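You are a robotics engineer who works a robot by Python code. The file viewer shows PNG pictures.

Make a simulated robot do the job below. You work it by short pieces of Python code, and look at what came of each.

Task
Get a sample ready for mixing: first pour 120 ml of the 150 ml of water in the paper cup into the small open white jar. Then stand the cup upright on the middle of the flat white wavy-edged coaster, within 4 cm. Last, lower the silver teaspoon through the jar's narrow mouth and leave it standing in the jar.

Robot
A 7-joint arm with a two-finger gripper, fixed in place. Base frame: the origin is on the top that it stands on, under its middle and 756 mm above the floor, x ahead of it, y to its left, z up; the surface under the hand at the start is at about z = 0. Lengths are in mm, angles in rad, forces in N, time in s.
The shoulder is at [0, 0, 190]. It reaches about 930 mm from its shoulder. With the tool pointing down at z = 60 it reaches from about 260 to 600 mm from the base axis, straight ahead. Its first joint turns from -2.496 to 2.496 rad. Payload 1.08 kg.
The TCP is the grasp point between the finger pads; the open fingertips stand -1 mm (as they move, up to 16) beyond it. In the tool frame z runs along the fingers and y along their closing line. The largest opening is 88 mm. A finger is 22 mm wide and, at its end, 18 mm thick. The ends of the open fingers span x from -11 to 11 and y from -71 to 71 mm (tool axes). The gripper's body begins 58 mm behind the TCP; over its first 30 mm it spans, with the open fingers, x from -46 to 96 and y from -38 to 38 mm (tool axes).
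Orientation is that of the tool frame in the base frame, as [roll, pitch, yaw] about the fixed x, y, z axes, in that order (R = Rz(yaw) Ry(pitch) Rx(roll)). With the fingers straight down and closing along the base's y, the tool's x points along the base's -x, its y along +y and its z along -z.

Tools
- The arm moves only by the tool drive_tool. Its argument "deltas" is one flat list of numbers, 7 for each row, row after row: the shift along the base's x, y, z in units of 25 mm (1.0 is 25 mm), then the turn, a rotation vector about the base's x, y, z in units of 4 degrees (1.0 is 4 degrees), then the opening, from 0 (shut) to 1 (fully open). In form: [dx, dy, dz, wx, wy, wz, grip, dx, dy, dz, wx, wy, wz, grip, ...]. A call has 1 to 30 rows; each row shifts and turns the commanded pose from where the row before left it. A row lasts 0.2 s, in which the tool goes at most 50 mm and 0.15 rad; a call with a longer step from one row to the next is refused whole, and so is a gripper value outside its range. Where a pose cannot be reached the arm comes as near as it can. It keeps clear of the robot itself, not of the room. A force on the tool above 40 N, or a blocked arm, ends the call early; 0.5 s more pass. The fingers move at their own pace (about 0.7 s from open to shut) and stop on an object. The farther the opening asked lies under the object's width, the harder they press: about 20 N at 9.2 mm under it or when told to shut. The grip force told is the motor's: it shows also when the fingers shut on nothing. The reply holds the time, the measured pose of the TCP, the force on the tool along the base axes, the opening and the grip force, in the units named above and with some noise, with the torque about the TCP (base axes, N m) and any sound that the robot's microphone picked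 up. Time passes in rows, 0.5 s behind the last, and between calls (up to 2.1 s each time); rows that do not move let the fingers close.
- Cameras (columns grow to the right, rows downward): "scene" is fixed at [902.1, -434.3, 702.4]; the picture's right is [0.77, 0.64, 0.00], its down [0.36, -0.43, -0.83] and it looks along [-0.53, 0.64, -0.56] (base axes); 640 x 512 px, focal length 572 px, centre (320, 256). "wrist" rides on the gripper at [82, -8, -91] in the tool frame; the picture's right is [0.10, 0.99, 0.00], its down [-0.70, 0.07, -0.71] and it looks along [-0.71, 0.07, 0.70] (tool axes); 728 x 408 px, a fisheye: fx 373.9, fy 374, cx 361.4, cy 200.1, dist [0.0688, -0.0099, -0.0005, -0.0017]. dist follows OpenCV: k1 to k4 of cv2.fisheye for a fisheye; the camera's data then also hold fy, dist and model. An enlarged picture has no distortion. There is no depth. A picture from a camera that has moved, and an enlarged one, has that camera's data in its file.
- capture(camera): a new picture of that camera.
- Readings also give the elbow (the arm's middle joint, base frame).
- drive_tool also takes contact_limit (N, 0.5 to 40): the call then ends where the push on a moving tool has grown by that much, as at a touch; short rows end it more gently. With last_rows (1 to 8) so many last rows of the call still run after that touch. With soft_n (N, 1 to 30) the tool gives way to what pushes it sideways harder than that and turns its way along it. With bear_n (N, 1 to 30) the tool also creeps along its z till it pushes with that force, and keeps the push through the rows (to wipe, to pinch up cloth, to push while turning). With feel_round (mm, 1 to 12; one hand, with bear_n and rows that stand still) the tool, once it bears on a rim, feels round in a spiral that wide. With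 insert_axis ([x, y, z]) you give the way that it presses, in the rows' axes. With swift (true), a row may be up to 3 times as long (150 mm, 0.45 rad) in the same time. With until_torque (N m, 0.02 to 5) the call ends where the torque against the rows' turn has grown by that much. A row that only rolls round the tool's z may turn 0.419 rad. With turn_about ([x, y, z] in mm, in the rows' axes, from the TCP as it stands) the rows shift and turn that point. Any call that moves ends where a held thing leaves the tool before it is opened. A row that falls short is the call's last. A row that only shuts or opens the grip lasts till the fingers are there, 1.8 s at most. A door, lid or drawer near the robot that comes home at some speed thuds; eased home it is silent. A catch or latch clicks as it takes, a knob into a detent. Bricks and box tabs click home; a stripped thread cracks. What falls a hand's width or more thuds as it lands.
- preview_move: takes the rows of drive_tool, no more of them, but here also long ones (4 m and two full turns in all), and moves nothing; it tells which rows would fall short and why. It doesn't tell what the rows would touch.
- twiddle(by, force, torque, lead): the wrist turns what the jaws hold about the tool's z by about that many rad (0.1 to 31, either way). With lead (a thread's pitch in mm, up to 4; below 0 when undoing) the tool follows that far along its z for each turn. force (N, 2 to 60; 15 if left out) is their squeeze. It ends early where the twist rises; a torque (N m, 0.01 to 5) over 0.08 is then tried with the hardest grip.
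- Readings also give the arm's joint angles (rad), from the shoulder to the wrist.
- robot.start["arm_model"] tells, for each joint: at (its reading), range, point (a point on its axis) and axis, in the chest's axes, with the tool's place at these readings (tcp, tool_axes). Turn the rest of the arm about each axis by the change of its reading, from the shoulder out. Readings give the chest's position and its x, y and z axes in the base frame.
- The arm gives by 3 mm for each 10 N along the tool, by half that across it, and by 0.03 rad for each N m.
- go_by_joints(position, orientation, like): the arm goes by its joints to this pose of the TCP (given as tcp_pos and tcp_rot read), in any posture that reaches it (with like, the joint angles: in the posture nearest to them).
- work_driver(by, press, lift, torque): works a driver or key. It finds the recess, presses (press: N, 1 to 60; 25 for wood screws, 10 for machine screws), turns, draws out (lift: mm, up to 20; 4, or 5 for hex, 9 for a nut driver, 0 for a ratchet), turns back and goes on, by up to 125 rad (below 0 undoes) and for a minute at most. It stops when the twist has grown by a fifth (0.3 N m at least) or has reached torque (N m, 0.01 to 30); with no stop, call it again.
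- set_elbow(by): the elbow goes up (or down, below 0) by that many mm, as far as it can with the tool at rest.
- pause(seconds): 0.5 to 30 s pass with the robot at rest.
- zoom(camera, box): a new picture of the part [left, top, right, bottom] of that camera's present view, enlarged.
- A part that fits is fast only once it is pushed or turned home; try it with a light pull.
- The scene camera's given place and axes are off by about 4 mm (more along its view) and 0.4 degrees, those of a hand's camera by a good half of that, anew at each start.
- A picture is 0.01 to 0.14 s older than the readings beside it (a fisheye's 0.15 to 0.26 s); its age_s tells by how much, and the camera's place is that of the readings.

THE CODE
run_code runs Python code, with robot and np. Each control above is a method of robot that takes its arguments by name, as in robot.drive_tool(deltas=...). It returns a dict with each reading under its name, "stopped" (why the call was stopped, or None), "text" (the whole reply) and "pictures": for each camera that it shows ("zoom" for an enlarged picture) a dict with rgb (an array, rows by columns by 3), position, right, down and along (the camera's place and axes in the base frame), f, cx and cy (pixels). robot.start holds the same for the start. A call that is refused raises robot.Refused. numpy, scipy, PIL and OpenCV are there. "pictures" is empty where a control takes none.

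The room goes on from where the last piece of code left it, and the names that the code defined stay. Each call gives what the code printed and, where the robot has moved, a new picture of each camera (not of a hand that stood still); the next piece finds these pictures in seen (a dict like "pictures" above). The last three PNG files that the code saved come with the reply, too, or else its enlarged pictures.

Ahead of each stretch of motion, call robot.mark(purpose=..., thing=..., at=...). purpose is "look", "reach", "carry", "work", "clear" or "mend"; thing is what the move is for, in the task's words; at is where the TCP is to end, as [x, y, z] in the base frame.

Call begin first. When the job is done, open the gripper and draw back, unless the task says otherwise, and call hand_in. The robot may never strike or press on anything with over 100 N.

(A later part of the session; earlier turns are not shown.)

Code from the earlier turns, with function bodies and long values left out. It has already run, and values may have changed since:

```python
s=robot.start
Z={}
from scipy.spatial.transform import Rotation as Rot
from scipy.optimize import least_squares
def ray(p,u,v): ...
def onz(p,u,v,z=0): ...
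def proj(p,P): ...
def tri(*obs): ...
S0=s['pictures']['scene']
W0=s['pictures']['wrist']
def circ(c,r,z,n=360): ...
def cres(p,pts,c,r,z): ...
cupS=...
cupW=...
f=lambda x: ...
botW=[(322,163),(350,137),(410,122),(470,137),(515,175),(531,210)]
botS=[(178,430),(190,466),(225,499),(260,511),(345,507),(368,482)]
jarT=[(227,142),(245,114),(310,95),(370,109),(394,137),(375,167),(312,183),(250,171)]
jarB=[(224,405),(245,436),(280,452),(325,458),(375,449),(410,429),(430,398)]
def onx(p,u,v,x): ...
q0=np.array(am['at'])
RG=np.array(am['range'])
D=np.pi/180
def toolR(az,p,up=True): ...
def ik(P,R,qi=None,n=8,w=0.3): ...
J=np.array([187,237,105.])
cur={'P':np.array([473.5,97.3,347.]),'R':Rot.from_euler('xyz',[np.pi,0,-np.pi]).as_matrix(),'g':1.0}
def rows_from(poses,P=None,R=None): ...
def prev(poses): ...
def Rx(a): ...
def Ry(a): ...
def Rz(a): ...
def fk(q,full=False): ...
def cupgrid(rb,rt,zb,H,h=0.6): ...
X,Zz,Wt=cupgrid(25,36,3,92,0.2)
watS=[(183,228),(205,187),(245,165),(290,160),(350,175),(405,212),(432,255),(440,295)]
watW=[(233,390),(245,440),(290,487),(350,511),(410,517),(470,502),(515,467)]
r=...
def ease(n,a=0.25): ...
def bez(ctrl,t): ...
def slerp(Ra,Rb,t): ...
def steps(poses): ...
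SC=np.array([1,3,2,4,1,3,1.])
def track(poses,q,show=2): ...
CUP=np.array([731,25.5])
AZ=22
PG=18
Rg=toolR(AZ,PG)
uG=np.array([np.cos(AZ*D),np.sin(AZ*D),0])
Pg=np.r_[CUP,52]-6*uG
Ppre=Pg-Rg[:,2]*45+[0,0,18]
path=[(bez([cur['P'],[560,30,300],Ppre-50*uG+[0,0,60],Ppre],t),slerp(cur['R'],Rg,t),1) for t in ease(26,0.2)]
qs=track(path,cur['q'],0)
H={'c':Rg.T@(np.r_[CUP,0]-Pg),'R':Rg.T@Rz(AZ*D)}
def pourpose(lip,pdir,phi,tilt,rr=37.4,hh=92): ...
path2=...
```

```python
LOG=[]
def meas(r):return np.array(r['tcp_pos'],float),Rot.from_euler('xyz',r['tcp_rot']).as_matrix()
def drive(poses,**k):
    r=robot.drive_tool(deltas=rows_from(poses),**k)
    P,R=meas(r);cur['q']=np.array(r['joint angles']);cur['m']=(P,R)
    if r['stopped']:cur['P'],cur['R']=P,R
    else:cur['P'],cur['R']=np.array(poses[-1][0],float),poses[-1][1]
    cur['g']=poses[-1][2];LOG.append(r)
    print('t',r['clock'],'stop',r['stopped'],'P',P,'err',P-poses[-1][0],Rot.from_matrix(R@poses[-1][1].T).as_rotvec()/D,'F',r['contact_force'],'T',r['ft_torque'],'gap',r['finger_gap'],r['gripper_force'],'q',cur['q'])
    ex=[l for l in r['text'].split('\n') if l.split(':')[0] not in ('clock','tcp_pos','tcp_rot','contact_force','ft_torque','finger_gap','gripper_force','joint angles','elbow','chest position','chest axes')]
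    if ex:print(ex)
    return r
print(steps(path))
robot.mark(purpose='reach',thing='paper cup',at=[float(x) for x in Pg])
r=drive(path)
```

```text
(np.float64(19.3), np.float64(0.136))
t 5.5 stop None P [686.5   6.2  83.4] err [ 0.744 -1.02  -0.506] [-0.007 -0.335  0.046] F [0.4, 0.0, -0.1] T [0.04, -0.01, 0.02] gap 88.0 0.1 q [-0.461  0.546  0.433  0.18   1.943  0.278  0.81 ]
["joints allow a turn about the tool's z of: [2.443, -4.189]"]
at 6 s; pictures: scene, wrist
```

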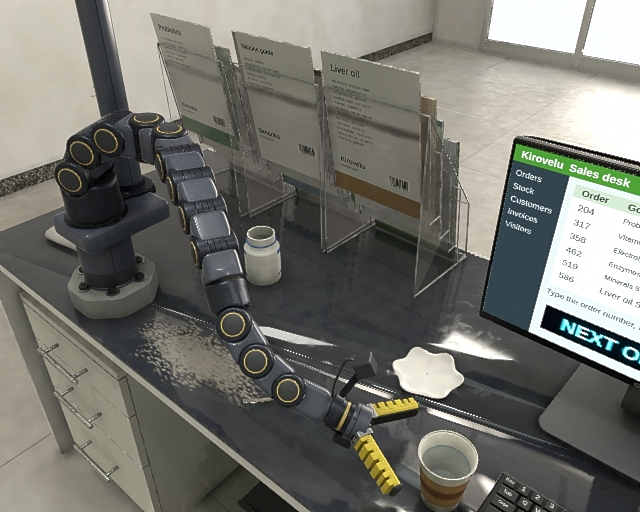

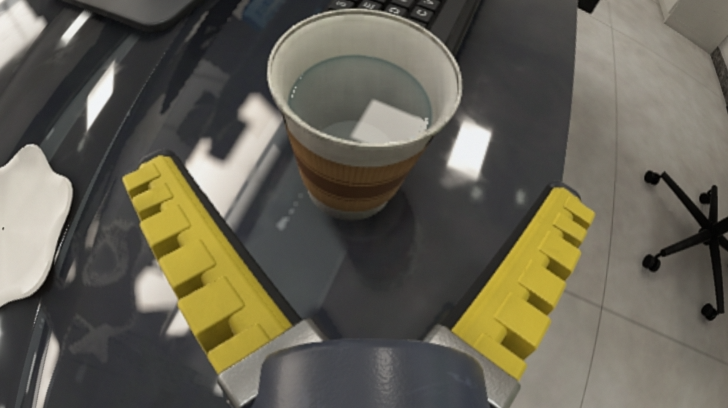

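```python
W1=robot.capture(camera='wrist');print(W1['text']);M1=meas(W1) if 'tcp_pos' in W1 else cur['m'];W1=W1['pictures']['wrist']
Z['wcup1']=robot.zoom(camera='wrist',box=[250,0,480,230])['pictures']['zoom']
Z['grip1']=robot.zoom(camera='scene',box=[315,345,480,511])['pictures']['zoom']
Z['wco1']=robot.zoom(camera='wrist',box=[0,140,110,300])['pictures']['zoom']
print({k:v for k,v in Z['wcup1'].items() if k!='rgb'})
```

```text
taken
{'position': array([626. ,  -9.4, 191.5]), 'right': array([ 0.402, -0.91 ,  0.1  ]), 'down': array([-0.798, -0.402, -0.45 ]), 'along': array([ 0.449,  0.101, -0.888]), 'f': 1061.5, 'cx': 351.8, 'cy': 637.6, 'age_s': 0.218}
at 6 s; pictures: 033_zoom.png, 034_zoom.png, 035_zoom.png
```

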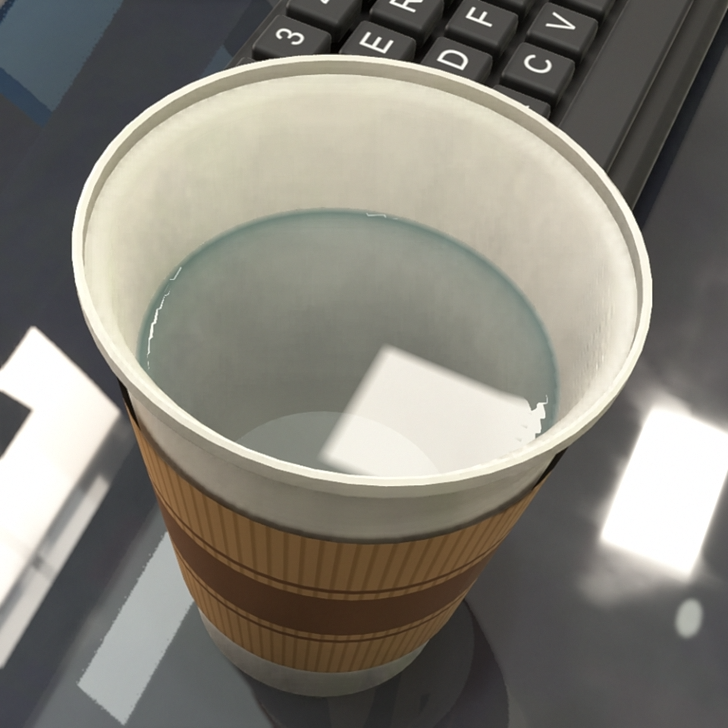

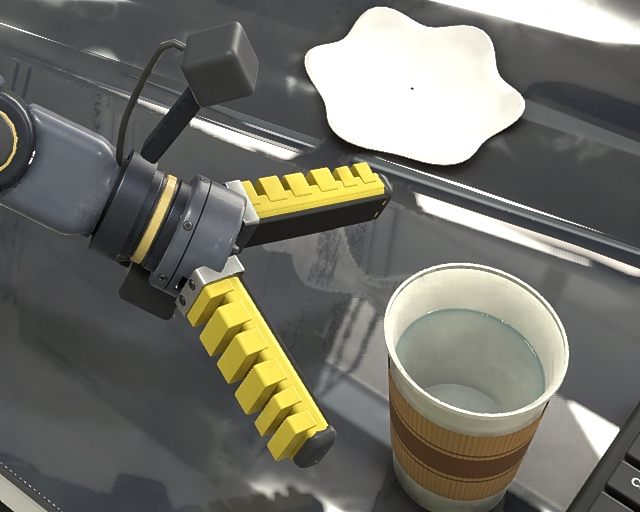

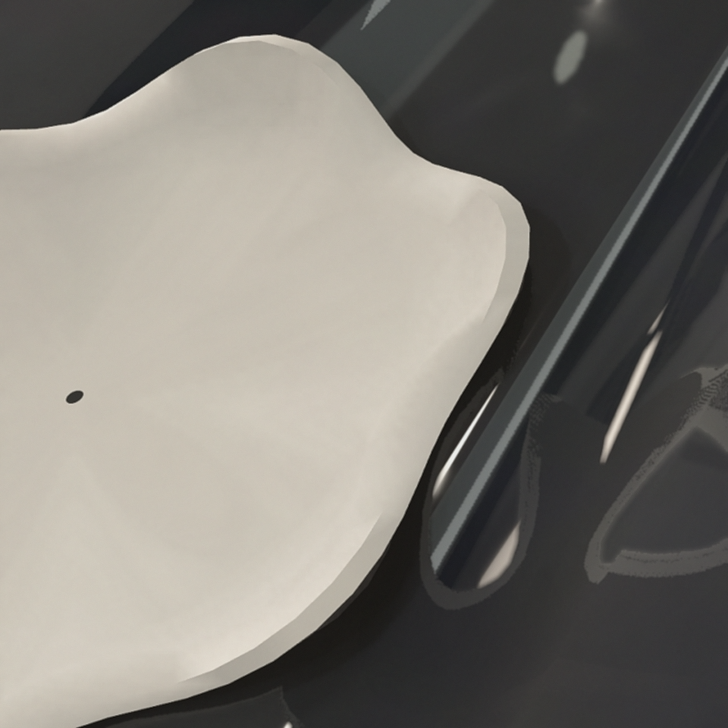

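```python
M0=(np.array([473.2,97.3,347.]),Rot.from_euler('xyz',s['tcp_rot']).as_matrix())
def camR(p):return np.stack([p['right'],p['down'],p['along']],1)
def corr(p,e):
    Rc=camR(p);Rn=Rc@Rot.from_rotvec(e[3:]*D).as_matrix();q=dict(p)
    q['position']=p['position']+Rc@e[:3];q['right'],q['down'],q['along']=Rn.T;return q
print(M0[1].T@(W0['position']-M0[0]),M1[1].T@(W1['position']-M1[0]));print(M0[1].T@camR(W0),M1[1].T@camR(W1))
cupW1=[(72,252),(80,198),(110,143),(170,94),(250,64),(340,55),(430,67),(520,100),(595,158),(640,228),(653,290),(638,360),(590,420),(520,462),(440,483),(380,486),(300,476),(220,446),(150,394),(95,325)]
rimin1=[(84,250),(112,152),(175,97),(340,60),(515,104),(590,163),(642,290),(583,412),(380,476),(225,438),(105,319)]
wat1=[(137,345),(150,300),(190,253),(250,220),(325,208),(400,217),(470,248),(525,298),(553,350),(559,400)]
floor1=[(236,441),(270,421),(325,411),(385,425),(420,450)]
bot1=[(203,620),(222,655),(262,683),(325,697),(380,685),(412,662)]
sleeve1=[(200,490),(280,530),(370,545),(450,532),(520,494)]
def ang(p,pts,c,r,z):
    return cres(p,pts,c,r,z)/np.linalg.norm(p['position']-np.r_[c,z])*1000
def pres(p,uv,X):return (proj(p,X)[0]-uv)/p['f']*1000
def toolpt(p,uv,M,x=11):
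    o,d=ray(p,*uv);o=M[1].T@(o-M[0]);d=M[1].T@d;return o+d*(x-o[0])/d[0]
def ba(x):
    es,ew=x[:6],x[6:12];c=x[12:14];rr,h,rw,zw,rb=x[14:19];hole=x[19:22]
    cs=lambda n:corr(Z[n],es);cw=lambda n:corr(Z[n],ew)
    res=[es/[3,3,5,.3,.3,.3],ew/[2,2,2.5,.2,.2,.2]]
    res+=[ang(cs('cup'),cupS,c,rr,h)/1.5,ang(cw('wcup'),cupW,c,rr,h)/2,ang(cw('wcup1'),cupW1,c,rr,h)/3]
    res+=[ang(cs('cup'),watS,c,rw,zw)/2,ang(cw('wcup'),watW,c,rw,zw)/3,ang(cw('wcup1'),wat1,c,rw,zw)/3]
    res+=[ang(cs('cup'),botS,c,rb,0)/2,ang(cw('wcup'),botW,c,rb,0)/2,ang(cw('wcup1'),bot1,c,rb,0)/3]
    res+=[pres(cs('coaster'),(315.7,260.3),hole)/.5,pres(cw('wco'),(346.4,390.6),hole)/1,pres(cw('wco1'),(74.5,396.7),hole)/1.5]
    for a,b in (((157,122),(502,205)),((588,428),(137,434)),((385,575),(333,590))):
        A=toolpt(cw('wl'),a,M0);B=toolpt(cw('wr'),b,M0);res+=[np.array([A[1]+B[1],A[2]-B[2]])/0.8]
    return np.concatenate(res)
r=least_squares(ba,np.r_[np.zeros(12),731,25,37.4,92,31,70,25,599,210,4]);print(r.x,r.cost);print(r.fun)
print(np.sqrt(np.diag(np.linalg.inv(r.jac.T@r.jac))))
BA=r.x;ES,EW=r.x[:6],r.x[6:12];c=r.x[12:14];cw1=corr(Z['wcup1'],EW)
print('rim in',cres(cw1,rimin1,c,0,r.x[15]))
for z in (2,5,8,12):print('floor',z,cres(cw1,floor1,c,0,z))
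for z in (72,76,80):print('sleeve',z,cres(cw1,sleeve1,c,0,z))
```

```text
[ 81.499 -11.004 -92.836] [ 84.184  -7.999 -91.86 ]
[[ 0.103 -0.7   -0.707]
 [ 0.995  0.073  0.072]
 [ 0.002 -0.711  0.704]] [[ 0.103 -0.699 -0.708]
 [ 0.995  0.072  0.073]
 [ 0.    -0.711  0.703]]
[  1.618  -0.131  -8.942  -0.034  -0.187  -0.212   1.646  -1.488   3.116  -0.008  -0.453  -0.181 732.593  23.787  37.813  90.059  31.404  68.006
  25.104 600.091 207.725   4.345] 18.44900250278092
[ 0.539 -0.044 -1.788 -0.112 -0.622 -0.708  0.823 -0.744  1.246 -0.042 -2.263 -0.904 -0.156  0.103  0.116  0.035 -0.054 -0.211 -0.309 -0.441 -0.254
 -0.209  0.79  -0.098 -0.558 -0.46  -0.488 -0.209  0.994  0.356  0.451  0.99   0.685  0.252 -0.09  -0.801 -0.456 -0.513 -0.192 -0.173 -0.322 -0.216
 -0.009  1.023  0.527  0.082  0.098  0.25   0.072  0.262  0.496  0.559  0.724  0.192 -1.328 -1.327 -0.164  0.237  0.125 -0.084 -0.421 -0.277 -0.357
 -0.143 -0.551 -0.018  0.477  0.237  0.208 -0.064 -0.005  0.294  0.6    0.387  0.563  0.124  0.029 -0.515 -0.828 -0.416 -0.    -0.023  0.07  -0.458
 -1.29  -0.32  -0.163  0.093 -0.034  0.031 -0.092 -0.202  0.083  0.139  0.754  0.164  0.007  0.03  -0.193 -0.627 -0.325  0.603  0.804  0.254  0.256
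 -1.596 -0.194 -1.07  -0.377  0.137 -0.32 ]
[2.249 2.33  3.61  0.143 0.139 0.243 0.317 0.804 1.433 0.128 0.074 0.117 0.936 0.334 0.216 1.106 0.362 1.205 0.528 0.958 0.68  1.271]
rim in [36.138 36.678 36.84  36.597 37.002 36.747 36.383 36.497 36.675 36.625 35.792]
floor 2 [38.619 41.323 43.287 42.653 40.238]
floor 5 [36.599 39.064 40.865 40.275 38.038]
floor 8 [34.611 36.818 38.444 37.902 35.855]
floor 12 [32.018 33.847 35.217 34.744 32.976]
sleeve 72 [34.354 34.557 34.792 34.501 33.997]
sleeve 76 [36.419 37.025 37.263 36.643 35.43 ]
sleeve 80 [38.57  39.505 39.742 38.857 37.057]
at 6 s; pictures: none, as the robot has not moved
```

```python
for i in range(4):
    r=robot.capture(camera='wrist');p=r['pictures']['wrist'];print(p['position'],p['along'],[k for k in r])
print(fk(cur['q'])[0],cur['P'],LOG[-1]['chest position'],LOG[-1]['text'])
print('cup in tool',cur['R'].T@(np.r_[BA[12:14],60]-cur['P']))
print('cam in cmd tool',cur['R'].T@(corr(W1,EW)['position']-cur['P']),M0[1].T@(corr(W0,EW)['position']-M0[0]))
for a,b in (((123,178),(595,215)),):
    print(toolpt(corr(W1,EW),a,(cur['P'],cur['R'])),toolpt(corr(W1,EW),b,(cur['P'],cur['R'])))
```

```text
[626.   -9.4 191.5] [ 0.449  0.101 -0.888] ['stopped', 'text', 'taken', 'pictures']
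[626.   -9.4 191.5] [ 0.449  0.101 -0.888] ['stopped', 'text', 'taken', 'pictures']
[626.   -9.4 191.5] [ 0.449  0.101 -0.888] ['stopped', 'text', 'taken', 'pictures']
[626.   -9.4 191.5] [ 0.449  0.101 -0.888] ['stopped', 'text', 'taken', 'pictures']
[685.897   7.522  84.209] [685.756   7.22   83.906] [0.0, 1.1, 274.8] clock: 5.5
tcp_pos: [686.5, 6.2, 83.4]
tcp_rot: [3.134, -1.262, 0.392]
contact_force: [0.4, 0.0, -0.1]
ft_torque: [0.04, -0.01, 0.02]
finger_gap: 88.0
gripper_force: 0.1
joint angles: [-0.461, 0.546, 0.433, 0.18, 1.943, 0.278, 0.81]
elbow: [368.0, -23.6, 275.4]
joints allow a turn about the tool's z of: [2.443, -4.189]
chest position: [0.0, 1.1, 274.8]
chest axes: [[1.0, 0.0, 0.0], [0.0, 1.0, 0.0], [0.0, 0.0, 1.0]]
cup in tool [-7.398  2.185 54.591]
cam in cmd tool [ 82.309  -5.215 -88.609] [ 80.507  -9.252 -89.584]
[ 11.    -68.809 -15.644] [ 11.     76.988 -15.655]
at 6 s; pictures: none, as the robot has not moved
```

```python
HE_t=np.array([81.4,-9.25,-89.1]);HE_R=cur['R'].T@camR(corr(W1,EW))
def wcam(p,P=None,R=None):
    P=cur['P'] if P is None else P;R=cur['R'] if R is None else R
    q=dict(p);q['position']=P+R@HE_t;q['right'],q['down'],q['along']=(R@HE_R).T;return q
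print(HE_R,M0[1].T@camR(corr(W0,EW)))
CUP=np.array([731.1,27.6]);Pg=np.r_[CUP,52]-5*uG
ts=ease(8,0.4)
path=[(bez([cur['P'],Pg-20*uG+[0,0,6],Pg],t),Rg,1-0.27*t) for t in ts]
print(steps(path),prev(path)['text'])
robot.mark(purpose='reach',thing='paper cup',at=[float(x) for x in Pg])
r=drive(path)
Z['w2']=robot.zoom(camera='wrist',box=[180,0,560,380])['pictures']['zoom']
Z['s2']=robot.zoom(camera='scene',box=[350,380,500,511])['pictures']['zoom']
```

```text
[[ 0.102 -0.702 -0.705]
 [ 0.995  0.077  0.067]
 [ 0.007 -0.708  0.706]] [[ 0.099 -0.699 -0.708]
 [ 0.995  0.077  0.064]
 [ 0.009 -0.711  0.703]]
(np.float64(12.1), np.float64(0.0)) every row is in reach
t 7.4 stop None P [726.6  23.7  53.2] err [ 0.136 -2.027  1.2  ] [0.1   0.018 0.02 ] F [0.3, -0.5, -0.3] T [0.03, 0.02, 0.03] gap 66.4 2.3 q [-0.183  0.609  0.194  0.103  2.046  0.22   0.904]
["joints allow a turn about the tool's z of: [2.269, -4.014]"]
at 7 s; pictures: scene, wrist, 042_zoom.png, 043_zoom.png
```

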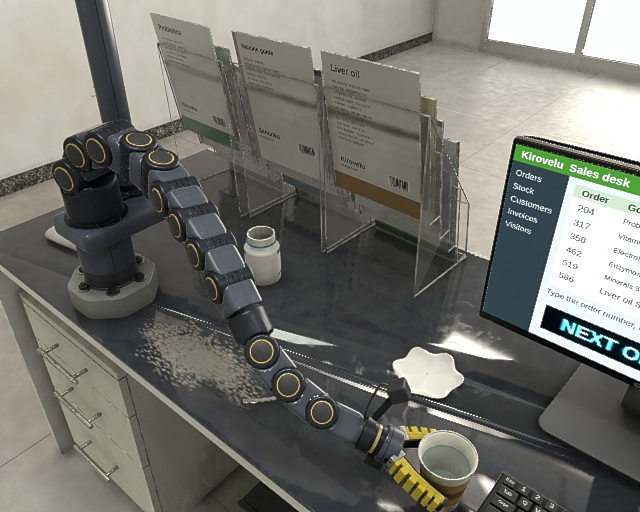

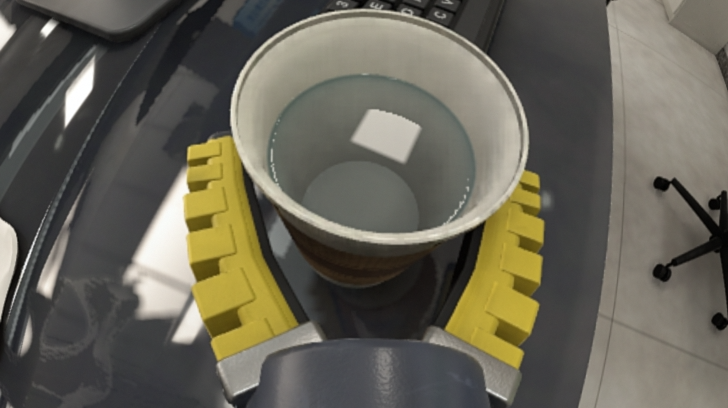

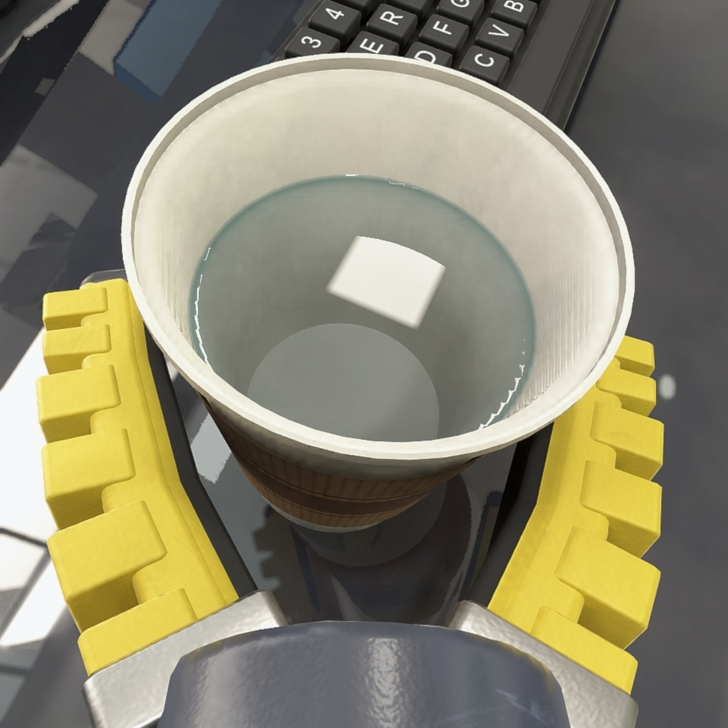

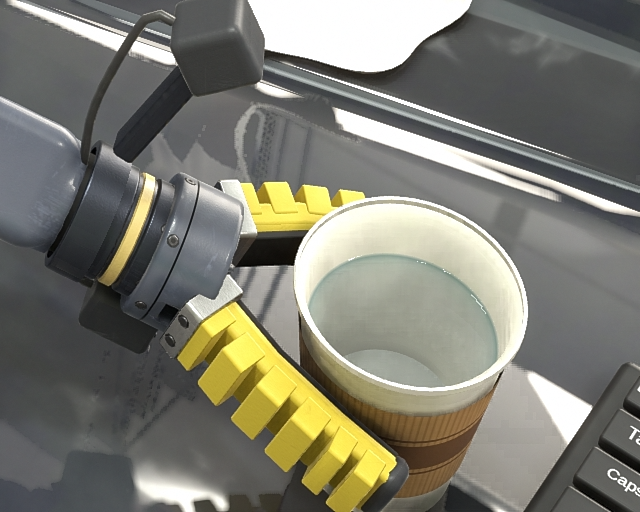

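```python
r=drive([(cur['P'],Rg,59.5/88)]*2)
Z['w3']=robot.zoom(camera='wrist',box=[180,0,560,380])['pictures']['zoom']
```

```text
t 8.1 stop None P [728.3  25.3  53.4] err [ 1.836 -0.427  1.4  ] [0.1   0.018 0.02 ] F [0.2, 0.2, 0.2] T [-0.02, 0.05, 0.01] gap 61.2 3.7 q [-0.19   0.609  0.197  0.105  2.049  0.222  0.901]
['mean force: [0.02, -0.3, -0.01]', "joints allow a turn about the tool's z of: [2.269, -4.014]"]
at 8 s; pictures: scene, wrist, 046_zoom.png
```

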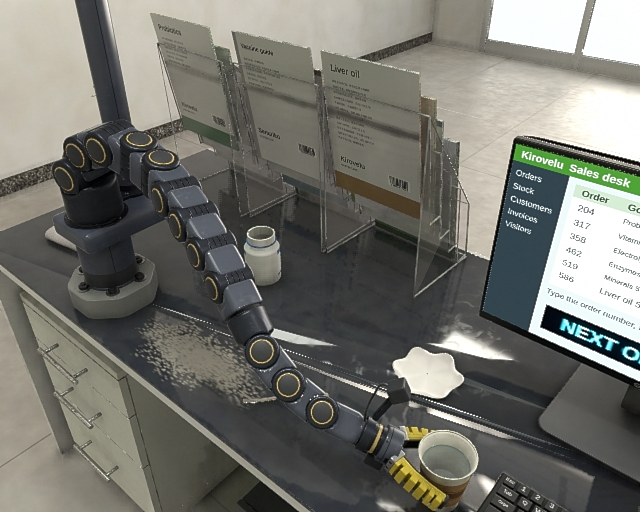

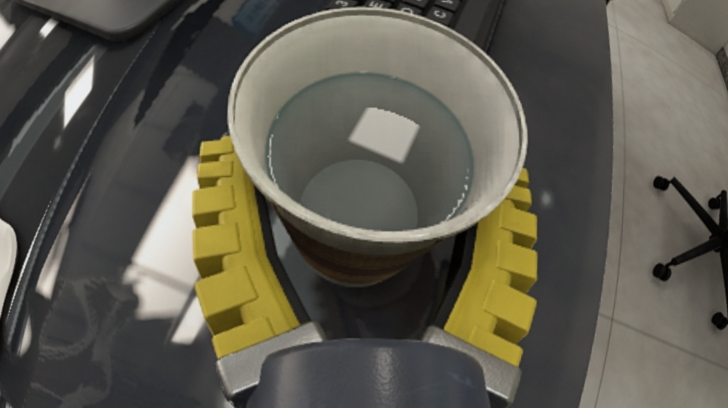

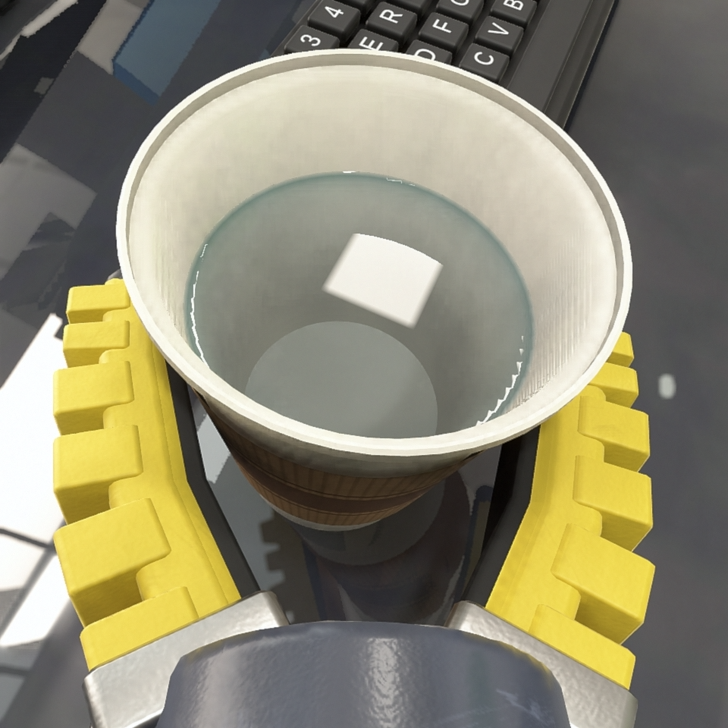

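```python
r=drive([(cur['P'],Rg,54.5/88)]*2)
Z['w3']=robot.zoom(camera='wrist',box=[180,0,560,380])['pictures']['zoom']
Z['s3']=robot.zoom(camera='scene',box=[350,380,500,511])['pictures']['zoom']
```

```text
t 8.9 stop None P [728.3  25.3  53.4] err [ 1.836 -0.427  1.4  ] [ 0.034 -0.009 -0.026] F [-0.4, -1.2, 0.3] T [0.02, -0.02, -0.02] gap 59.7 8.3 q [-0.192  0.609  0.199  0.105  2.051  0.222  0.899]
['mean force: [0.07, -0.43, 0.36]', "joints allow a turn about the tool's z of: [2.269, -4.014]"]
at 9 s; pictures: scene, wrist, 049_zoom.png, 050_zoom.png
```

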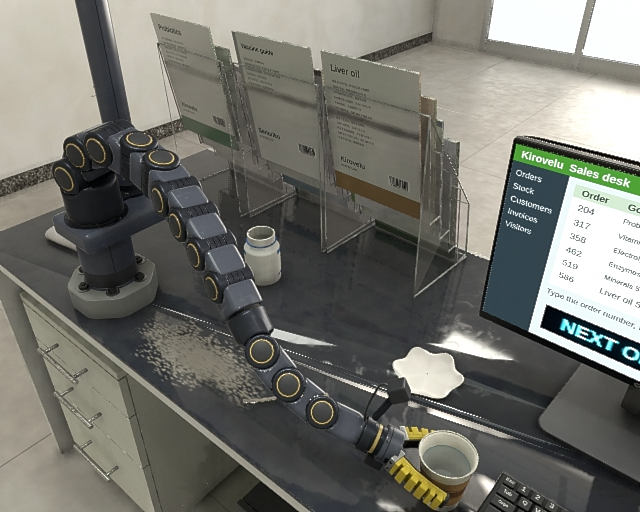

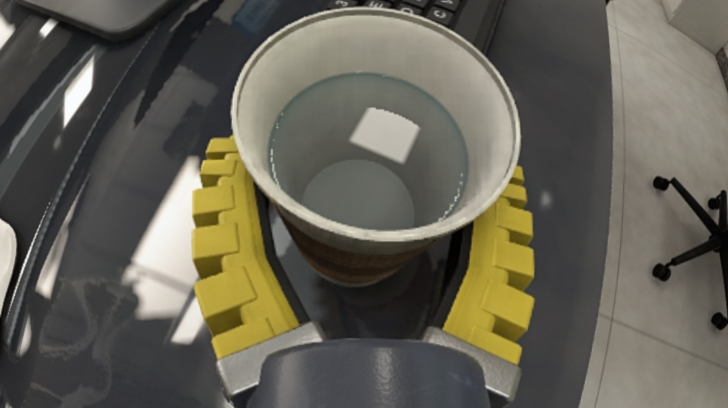

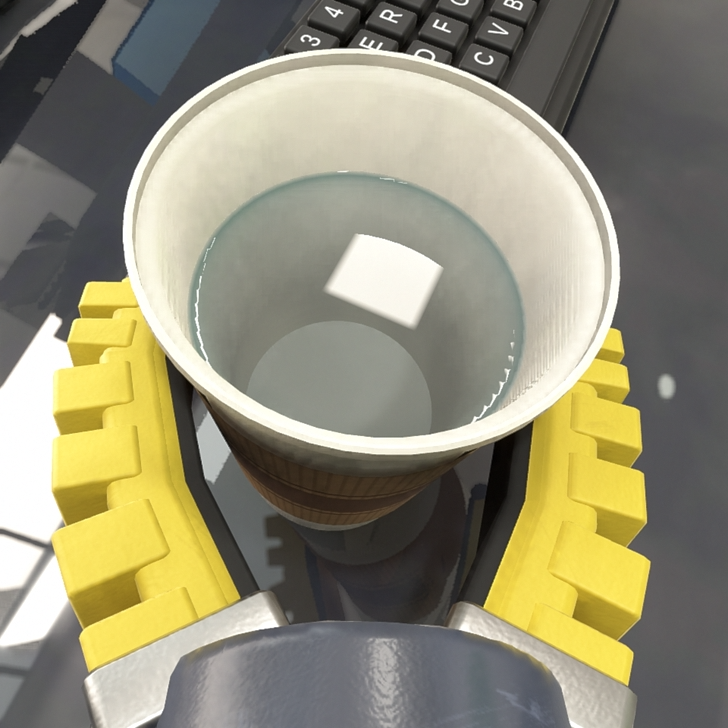

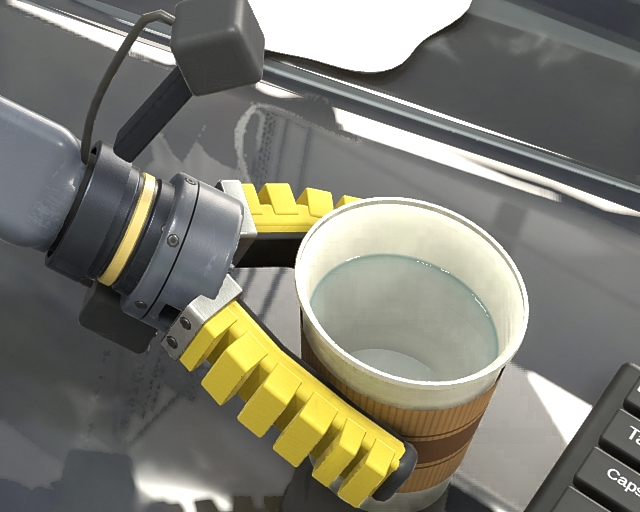

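```python
G=54.5/88
Pl=Pg+np.array([-25,12,60])
path=[(bez([Pg,Pg+[0,0,35],Pl],t),Rg,G) for t in ease(8,0.45)]
print(steps(path),prev(path)['text'])
robot.mark(purpose='carry',thing='paper cup',at=[300.,270.,150.])
r=drive(path+[path[-1]]*3)
Z['w4']=robot.zoom(camera='wrist',box=[180,0,560,380])['pictures']['zoom']
Z['s4']=robot.zoom(camera='scene',box=[340,335,500,485])['pictures']['zoom']
```

```text
(np.float64(15.0), np.float64(0.0)) every row is in reach
t 11.2 stop None P [702.1  37.7 111.5] err [ 0.636 -0.027 -0.5  ] [ 0.121 -0.036  0.02 ] F [-0.3, -0.9, -1.7] T [0.01, -0.02, -0.03] gap 57.6 6.7 q [-0.333  0.499  0.318  0.215  2.035  0.239  0.691]
['mean force: [0.27, 0.09, -1.69]', "joints allow a turn about the tool's z of: [2.443, -4.363]"]
at 11 s; pictures: scene, wrist, 054_zoom.png, 055_zoom.png
```

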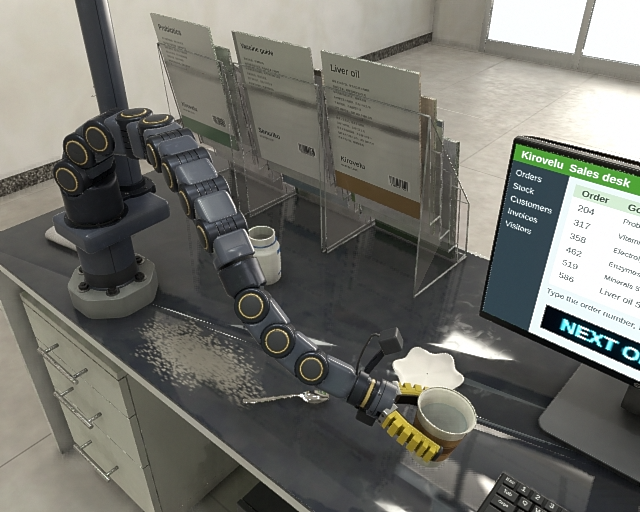

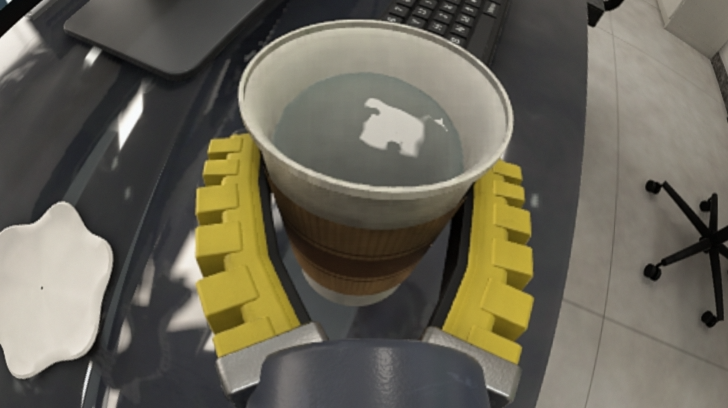

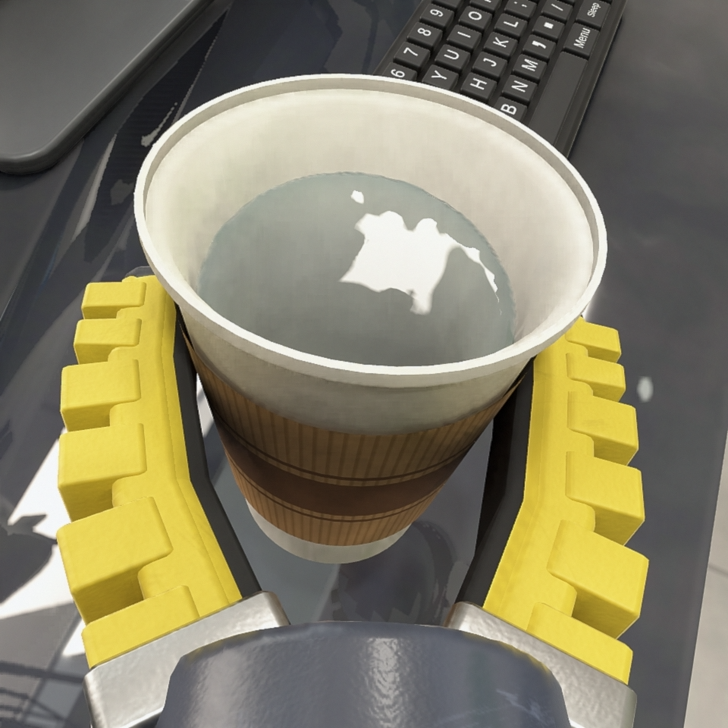

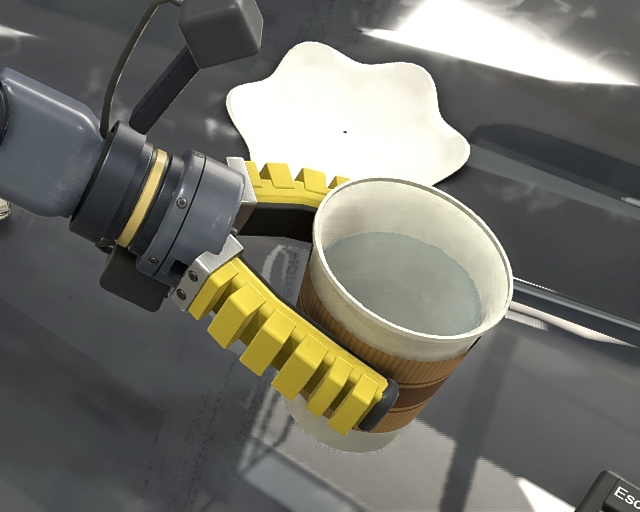

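```python
from scipy.ndimage import map_coordinates,gaussian_filter
from scipy.spatial import cKDTree
def ring(x,r,z,n=720):
    # x: cup base centre (3) in world, tilt forward, tilt sideways (deg), squash y, stretch x
    a=np.linspace(0,2*np.pi,n,endpoint=False)
    L=np.stack([r*np.cos(a)*x[6],r*np.sin(a)*x[5],np.full(n,z)],1)
    return L@cupR(x).T+x[:3]
def cupR(x):return RC0@Ry(x[3]*D)@Rx(x[4]*D)
def dcurve(C,pts):
    pts=np.array(pts,float);_,i=cKDTree(C).query(pts);t=C[(i+1)%len(C)]-C[i-1];t/=np.linalg.norm(t,axis=1)[:,None]
    d=pts-C[i];return d[:,0]*t[:,1]-d[:,1]*t[:,0]
RC0=Rz(AZ*D)
rim4=[(135,212),(146,168),(190,121),(260,87),(360,73),(450,87),(530,127),(587,187),(607,255),(590,312),(540,354),(480,370),(410,375),(330,366),(250,338),(180,292),(145,250)]
bot4=[(252,515),(272,543),(305,559),(335,563),(370,558),(398,538)]
rims4=[(312,232),(322,200),(350,182),(390,179),(440,191),(485,225),(510,268),(511,303),(490,330),(440,343),(390,334),(345,305),(320,268)]
bots4=[(287,405),(302,432),(330,449),(360,453),(385,446),(399,432)]
rim3=[(124,236),(135,174),(180,108),(260,63),(360,48),(460,63),(550,115),(604,190),(620,262),(600,352),(540,417),(470,447),(400,454),(310,441),(220,400),(155,332)]
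bot3=[(283,517),(310,528),(335,531),(362,526)]
def fitcup(obs,x0,Hh=90.1):
    def f(x):
        out=[(x[6]-1)/0.01,(x[5]-0.97)/0.03];res=[np.array(out)]
        for p,pts,r,z,w in obs:res.append(dcurve(proj(p,ring(x,r,z)),pts)*w)
        return np.concatenate(res)
    r=least_squares(f,x0,x_scale=[1,1,1,1,1,.01,.01]);return r
w3=wcam(Z['w3'],Pg,Rg);w4=wcam(Z['w4']);s4=corr(Z['s4'],ES)
r3=fitcup([(w3,rim3,37.8,89.7,1),(w3,bot3,25.1,0,1)],[731,27,0,0,0,.97,1]);print(r3.x,r3.fun)
r4=fitcup([(w4,rim4,37.8,89.7,1),(w4,bot4,25.1,0,1)],[700,30,60,15,0,.97,1]);print(r4.x,r4.fun)
r5=fitcup([(s4,rims4,37.8,89.7,1),(s4,bots4,25.1,0,1)],[700,30,60,15,0,.97,1]);print(r5.x,r5.fun)
for rr,P in ((r3,Pg),(r4,cur['P'])):
    print('TCP in cup frame',cupR(rr.x).T@(P-rr.x[:3]))
Z['w5']=robot.zoom(camera='wrist',box=[180,0,560,380])['pictures']['zoom']
```

```text
[729.844  26.252   0.363   0.2    -0.546   0.949   0.998] [-0.248 -0.695 -0.631  0.075  0.426  2.486  2.119 -2.673 -3.701 -0.149  2.678  0.553 -1.672 -1.114  1.179  1.573 -0.734 -0.366 -2.666 -0.36   0.688
  1.787]
[696.315  34.786  58.35   11.159  -0.429   0.96    0.996] [-0.429 -0.341 -3.023  1.634  5.708  2.933 -2.718 -5.128 -2.136  2.483  3.261 -2.213 -4.431  0.167  2.288  2.382  2.586  0.084 -3.8   -0.518 -2.204
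  0.119  1.144 -0.245  1.265]
[699.998  30.335  61.391  10.536   0.862   0.967   0.993] [-0.725 -0.092  0.709 -0.764  0.384  1.773 -0.71  -0.501 -0.745 -1.105  1.002  1.744 -0.967 -1.549  0.516  1.906 -1.972 -1.205  0.709  0.989  0.473]
TCP in cup frame [-3.51   0.287 51.63 ]
TCP in cup frame [-4.618  0.395 53.777]
at 12 s; pictures: 057_zoom.png
```

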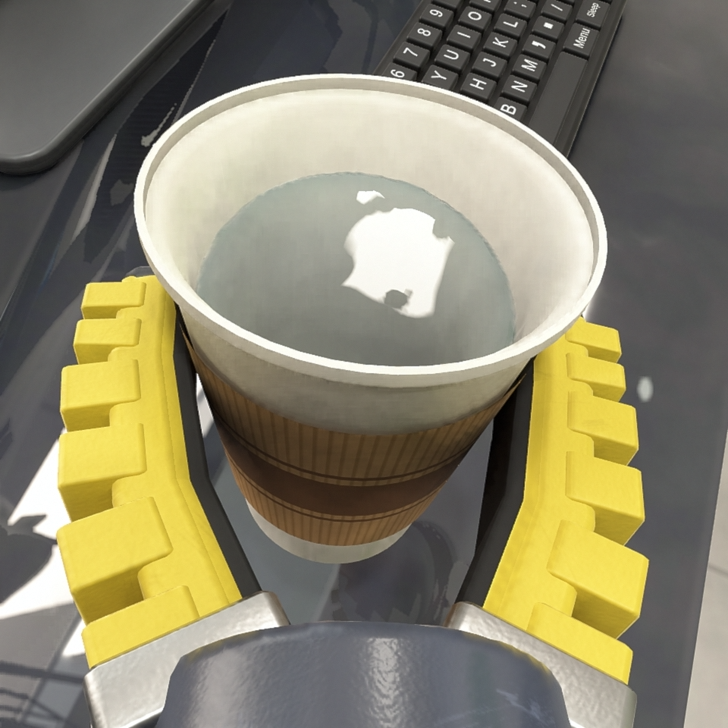

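```python
H={'c':cur['R'].T@(r4.x[:3]-cur['P']),'R':cur['R'].T@cupR(r4.x)}
Mc=(cur['P'],cur['R'])
fl=[toolpt(w4,uv,Mc) for uv in [(150,268),(124,275),(88,283),(76,322),(63,368),(60,435),(57,525),(84,630),(85,680)]]
print(np.array(fl))
fp=[]
for a,b in zip(fl[:-1],fl[1:]):
    for t in np.linspace(0,1,6):
        for xx in np.linspace(-12,12,7):
            p=a+(b-a)*t;fp.append([xx,p[1],p[2]]);fp.append([xx,-p[1],p[2]])
for zz in (-58,-70,-88,-110,-150):
    for a in np.linspace(0,2*np.pi,24):fp.append([33*np.cos(a),38*np.sin(a),zz])
for xx in (-50,112):
    for yy in (-25,25):
        for zz in (-58,-115):fp.append([xx,yy,zz])
FP=np.array(fp)
CP=np.concatenate([circ([0,0],25.1+0.122*z,z,60) for z in np.linspace(0,88,30)]+[circ([0,0],37.8,z,90) for z in (87.5,89.7)])
def jardist(X,J):
    r=np.hypot(X[:,0]-J[0],X[:,1]-J[1]);z=X[:,2]
    def box(R,h):
        dr=r-R;dz=z-h;return np.hypot(np.maximum(dr,0),np.maximum(dz,0))+np.minimum(np.maximum(dr,dz),0)
    return np.minimum(np.minimum(box(28,J[2]),box(31,J[2]-14)),box(36.5,J[2]-24)).min()
def clear(P,R,J):return jardist(FP@R.T+P,J),jardist((CP@H['R'].T+H['c'])@R.T+P,J)
for zf,r0,r1 in ((4,23.2,33.7),(7,23.7,33.9)):
    X,Zz,Wt=cupgrid(r0,r1,zf,90,0.2)
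    print(Wt[Zz<68].sum(),[(t,round(Wt[(Zz-90)*np.cos(t*D)-(X-r1)*np.sin(t*D)<0].sum(),1)) for t in (25,30,35,40,45,50,55,60,65,68,70,72,75)])
for phi in (60,70,80,90):
    pd=225;w=np.array([np.cos(pd*D),np.sin(pd*D),0]);o=[]
    for t in (20,25,30,35,40,50,60,70,75):
        for h in range(0,90):
            P,R=pourpose(J-10*w+[0,0,h],pd,phi,t,36.5,89.7)
            c=clear(P,R,J)
            if min(c)>5:break
        o.append((t,h,'F' if c[0]<c[1] else 'C'))
    print(phi,o)
```

```text
[[ 11.    -40.408   9.601]
 [ 11.    -44.553   6.629]
 [ 11.    -50.173   3.212]
 [ 11.    -48.853  -7.955]
 [ 11.    -47.343 -19.26 ]
 [ 11.    -43.364 -32.768]
 [ 11.    -38.961 -47.282]
 [ 11.    -31.666 -60.347]
 [ 11.    -29.963 -65.633]]
151.8834771244853 [(25, np.float64(172.8)), (30, np.float64(161.6)), (35, np.float64(149.7)), (40, np.float64(136.9)), (45, np.float64(123.0)), (50, np.float64(106.8)), (55, np.float64(88.4)), (60, np.float64(67.6)), (65, np.float64(47.5)), (68, np.float64(36.5)), (70, np.float64(29.7)), (72, np.float64(23.3)), (75, np.float64(14.8))]
150.4705240813776 [(25, np.float64(171.4)), (30, np.float64(160.0)), (35, np.float64(147.8)), (40, np.float64(134.6)), (45, np.float64(120.4)), (50, np.float64(103.7)), (55, np.float64(84.8)), (60, np.float64(64.3)), (65, np.float64(45.1)), (68, np.float64(34.6)), (70, np.float64(28.2)), (72, np.float64(22.2)), (75, np.float64(14.2))]
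60 [(20, 50, 'F'), (25, 43, 'F'), (30, 36, 'F'), (35, 32, 'F'), (40, 28, 'F'), (50, 22, 'F'), (60, 13, 'C'), (70, 9, 'C'), (75, 7, 'C')]
70 [(20, 54, 'F'), (25, 53, 'F'), (30, 50, 'F'), (35, 43, 'F'), (40, 39, 'F'), (50, 31, 'F'), (60, 26, 'F'), (70, 16, 'F'), (75, 7, 'C')]
80 [(20, 55, 'F'), (25, 54, 'F'), (30, 53, 'F'), (35, 52, 'F'), (40, 47, 'F'), (50, 38, 'F'), (60, 31, 'F'), (70, 26, 'F'), (75, 23, 'F')]
90 [(20, 55, 'F'), (25, 55, 'F'), (30, 54, 'F'), (35, 53, 'F'), (40, 51, 'F'), (50, 40, 'F'), (60, 33, 'F'), (70, 27, 'F'), (75, 25, 'F')]
at 12 s; pictures: none, as the robot has not moved
```

```python
js=corr(Z['jar'],ES)
print('jar base',least_squares(lambda x:cres(js,jarB,x[:2],x[2],2),[200,250,30]).x)
for z in (100,103,106):print(z,least_squares(lambda x:cres(js,jarT,x[:2],x[2],z),[200,200,30]).x)
def segd(pts,A,B):
    d=B-A;t=np.clip((pts-A)@d/(d@d),0,1);return np.linalg.norm(pts-A-t[:,None]*d,axis=1).min()
PHI=58
for az in (150,158,166):
    PD=az+PHI;w=np.array([np.cos(PD*D),np.sin(PD*D),0])
    Pe,Re=pourpose(J-42*w+[0,0,48],PD,PHI,14,36.5,89.7)
    def ori(t):
        a=AZ+(az-AZ)*t**1.5
        k0=1-np.clip(t/0.25,0,1);k0=k0*k0*(3-2*k0);k1=np.clip((t-0.65)/0.35,0,1)**2
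        return Rz(a*D)@Rz(PHI*D)@Ry(14*k1*D)@Rz(-PHI*D)@Ry(r4.x[3]*k0*D)@Rx(r4.x[4]*k0*D)@H['R'].T
    path2=[(bez([cur['P'],cur['P']+[-90,35,40],[420,200,135],Pe],t),ori(t),G) for t in ease(30,0.28)]
    path3=[(*pourpose(J-np.interp(t,[14,30],[42,12])*w+[0,0,np.interp(t,[14,35,60,75],[48,30,13,9])],PD,PHI,t,36.5,89.7),G) for t in range(20,80,5)]
    qq=track(path2+path3,cur['q'],0);print(az,steps(path2),'q6max',max(q[5] for q in qq))
    for i in (29,33,36,40):
        P,R,_=(path2+path3)[i];pts=fk(qq[i],True)[2]
        print(i,P,qq[i],'jar px',proj(wcam(W0,P,R),J)[0],'los',round(segd(pts,S0['position'],J)),'ymax',round((FP@R.T+P)[:,1].max()),round(pts[:,1].max()),np.round(clear(P,R,J)))
    print(prev(path2)['text'],'|',prev(path2[1::2]+path3)['text'])
```

```text
jar base [187.351 232.397  35.844]
100 [178.368 240.551  28.12 ]
103 [181.971 237.196  27.981]
106 [185.575 233.841  27.842]
150 (np.float64(26.2), np.float64(0.143)) q6max 0.5867494521350191
29 [266.773 274.744 127.486] [-0.279  0.443 -0.004  0.294  0.835  0.587  0.266] jar px [194.605  82.134] los 74 ymax 320 275 [27. 31.]
33 [245.652 263.513 127.721] [-0.292  0.372  0.015  0.393  0.834  0.48  -0.179] jar px [226.728  62.368] los 60 ymax 308 264 [7. 9.]
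36 [245.743 263.562 131.288] [-0.317  0.335  0.059  0.439  0.851  0.415 -0.457] jar px [229.4    30.703] los 48 ymax 305 264 [7. 8.]
40 [240.997 261.039 139.331] [-0.337  0.29   0.166  0.507  0.856  0.317 -0.868] jar px [244.628   5.867] los 29 ymax 298 261 [10.  7.]
every row is in reach | every row is in reach
158 (np.float64(26.9), np.float64(0.151)) q6max 0.6218410529909694
29 [260.744 285.479 127.486] [-0.296  0.462 -0.041  0.251  0.817  0.622  0.32 ] jar px [194.605  82.134] los 86 ymax 334 285 [27. 31.]
33 [241.391 271.418 127.721] [-0.293  0.387 -0.042  0.357  0.825  0.516 -0.145] jar px [226.728  62.368] los 63 ymax 318 271 [7. 9.]
36 [241.475 271.479 131.288] [-0.317  0.349 -0.01   0.406  0.854  0.456 -0.432] jar px [229.4    30.703] los 64 ymax 316 271 [7. 8.]
40 [237.126 268.32  139.331] [-0.347  0.303  0.08   0.476  0.882  0.369 -0.853] jar px [244.628   5.867] los 48 ymax 306 268 [10.  7.]
every row is in reach | every row is in reach
166 (np.float64(27.8), np.float64(0.16)) q6max 0.657136943344954
29 [253.279 295.271 127.486] [-0.311  0.484 -0.074  0.208  0.798  0.657  0.372] jar px [194.605  82.134] los 89 ymax 346 295 [27. 31.]
33 [236.071 278.653 127.721] [-0.283  0.402 -0.101  0.32   0.817  0.55  -0.112] jar px [226.728  62.368] los 66 ymax 328 279 [7. 9.]
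36 [236.146 278.725 131.288] [-0.302  0.362 -0.082  0.371  0.861  0.493 -0.41 ] jar px [229.4    30.703] los 67 ymax 324 279 [7. 8.]
40 [232.28  274.991 139.331] [-0.337  0.315 -0.011  0.445  0.913  0.416 -0.844] jar px [244.628   5.867] los 64 ymax 313 275 [10.  7.]
every row is in reach | every row is in reach
at 12 s; pictures: scene, wrist
```

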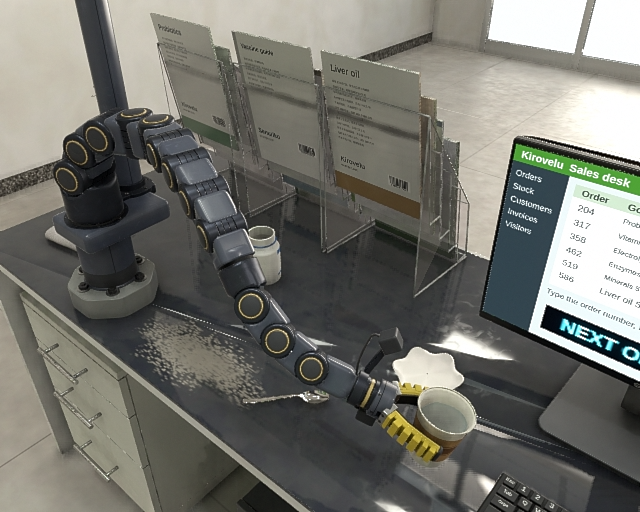

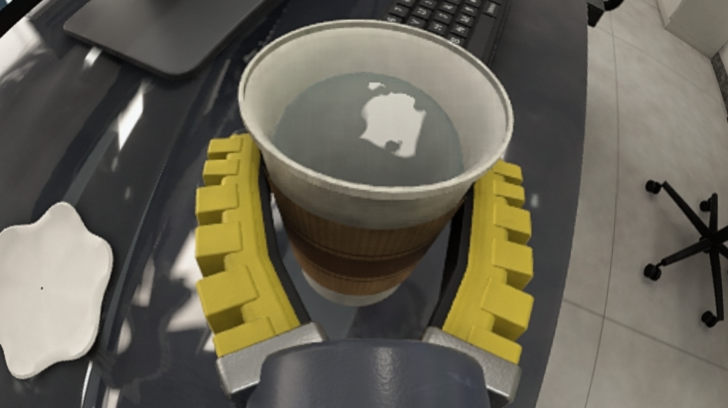

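```python
J=np.array([187,234,107.]);az=158;PD=az+PHI;w=np.array([np.cos(PD*D),np.sin(PD*D),0])
Pe,Re=pourpose(J-42*w+[0,0,48],PD,PHI,14,36.5,89.7)
def ori(t):
    a=AZ+(az-AZ)*t**1.3
    k0=1-np.clip(t/0.25,0,1);k0=k0*k0*(3-2*k0);k1=np.clip((t-0.65)/0.35,0,1)**2
    return Rz(a*D)@Rz(PHI*D)@Ry(14*k1*D)@Rz(-PHI*D)@Ry(r4.x[3]*k0*D)@Rx(r4.x[4]*k0*D)@H['R'].T
path2=[(bez([cur['P'],cur['P']+[-130,50,45],[400,205,135],Pe],t),ori(t),G) for t in ease(30,0.27)]
qq=track(path2,cur['q'],3);pv=prev(path2)['text'];print(steps(path2),pv)
Ps=np.array([p[0] for p in path2]);print('acc',np.linalg.norm(np.diff(Ps,2,axis=0),axis=1).max()/.04)
if pv=='every row is in reach' and steps(path2)[1]<0.15:
    robot.mark(purpose='carry',thing='paper cup',at=[float(x) for x in Pe])
    r=drive(path2)
    Z['w6']=robot.zoom(camera='wrist',box=[180,0,560,380])['pictures']['zoom']
    Z['wj6']=robot.zoom(camera='wrist',box=[100,0,340,240])['pictures']['zoom']
    Z['s6']=robot.zoom(camera='scene',box=[225,165,385,295])['pictures']['zoom']
```

```text
0 [701.  38. 112.] 0.0 [-0.332  0.5    0.316  0.213  2.034  0.239  0.692]
3 [689.  43. 116.] 0.0 [-0.351  0.484  0.344  0.235  2.014  0.253  0.631]
6 [646.  62. 127.] 0.0 [-0.341  0.456  0.402  0.29   1.901  0.331  0.476]
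9 [588.  91. 136.] 0.0 [-0.236  0.441  0.396  0.332  1.646  0.406  0.409]
12 [526. 126. 139.] 0.0 [-0.128  0.43   0.333  0.35   1.385  0.444  0.425]
15 [463. 162. 139.] 0.0 [-0.081  0.434  0.254  0.344  1.187  0.492  0.457]
18 [401. 200. 137.] 0.0 [-0.096  0.446  0.169  0.322  1.043  0.545  0.481]
21 [339. 237. 134.] 0.0 [-0.157  0.455  0.079  0.294  0.932  0.586  0.454]
24 [286. 268. 131.] 0.0 [-0.236  0.459 -0.007  0.267  0.854  0.612  0.375]
27 [263. 281. 130.] 0.0 [-0.274  0.459 -0.048  0.255  0.824  0.621  0.321]
29 [261. 282. 129.] 0.0 [-0.277  0.459 -0.051  0.254  0.821  0.622  0.316]
(np.float64(24.5), np.float64(0.136)) every row is in reach
acc 109.92481540440426
t 18.8 stop None P [262.  281.7 129.9] err [ 1.256 -0.779  0.414] [-0.026  0.231 -0.251] F [0.3, 0.1, -1.8] T [0.01, 0.0, 0.01] gap 57.6 6.5 q [-0.086  0.464 -0.197  0.243  0.944  0.62   0.363]
["joints allow a turn about the tool's z of: [2.618, -3.84]"]
at 19 s; pictures: scene, wrist, 067_zoom.png, 068_zoom.png, 069_zoom.png
```

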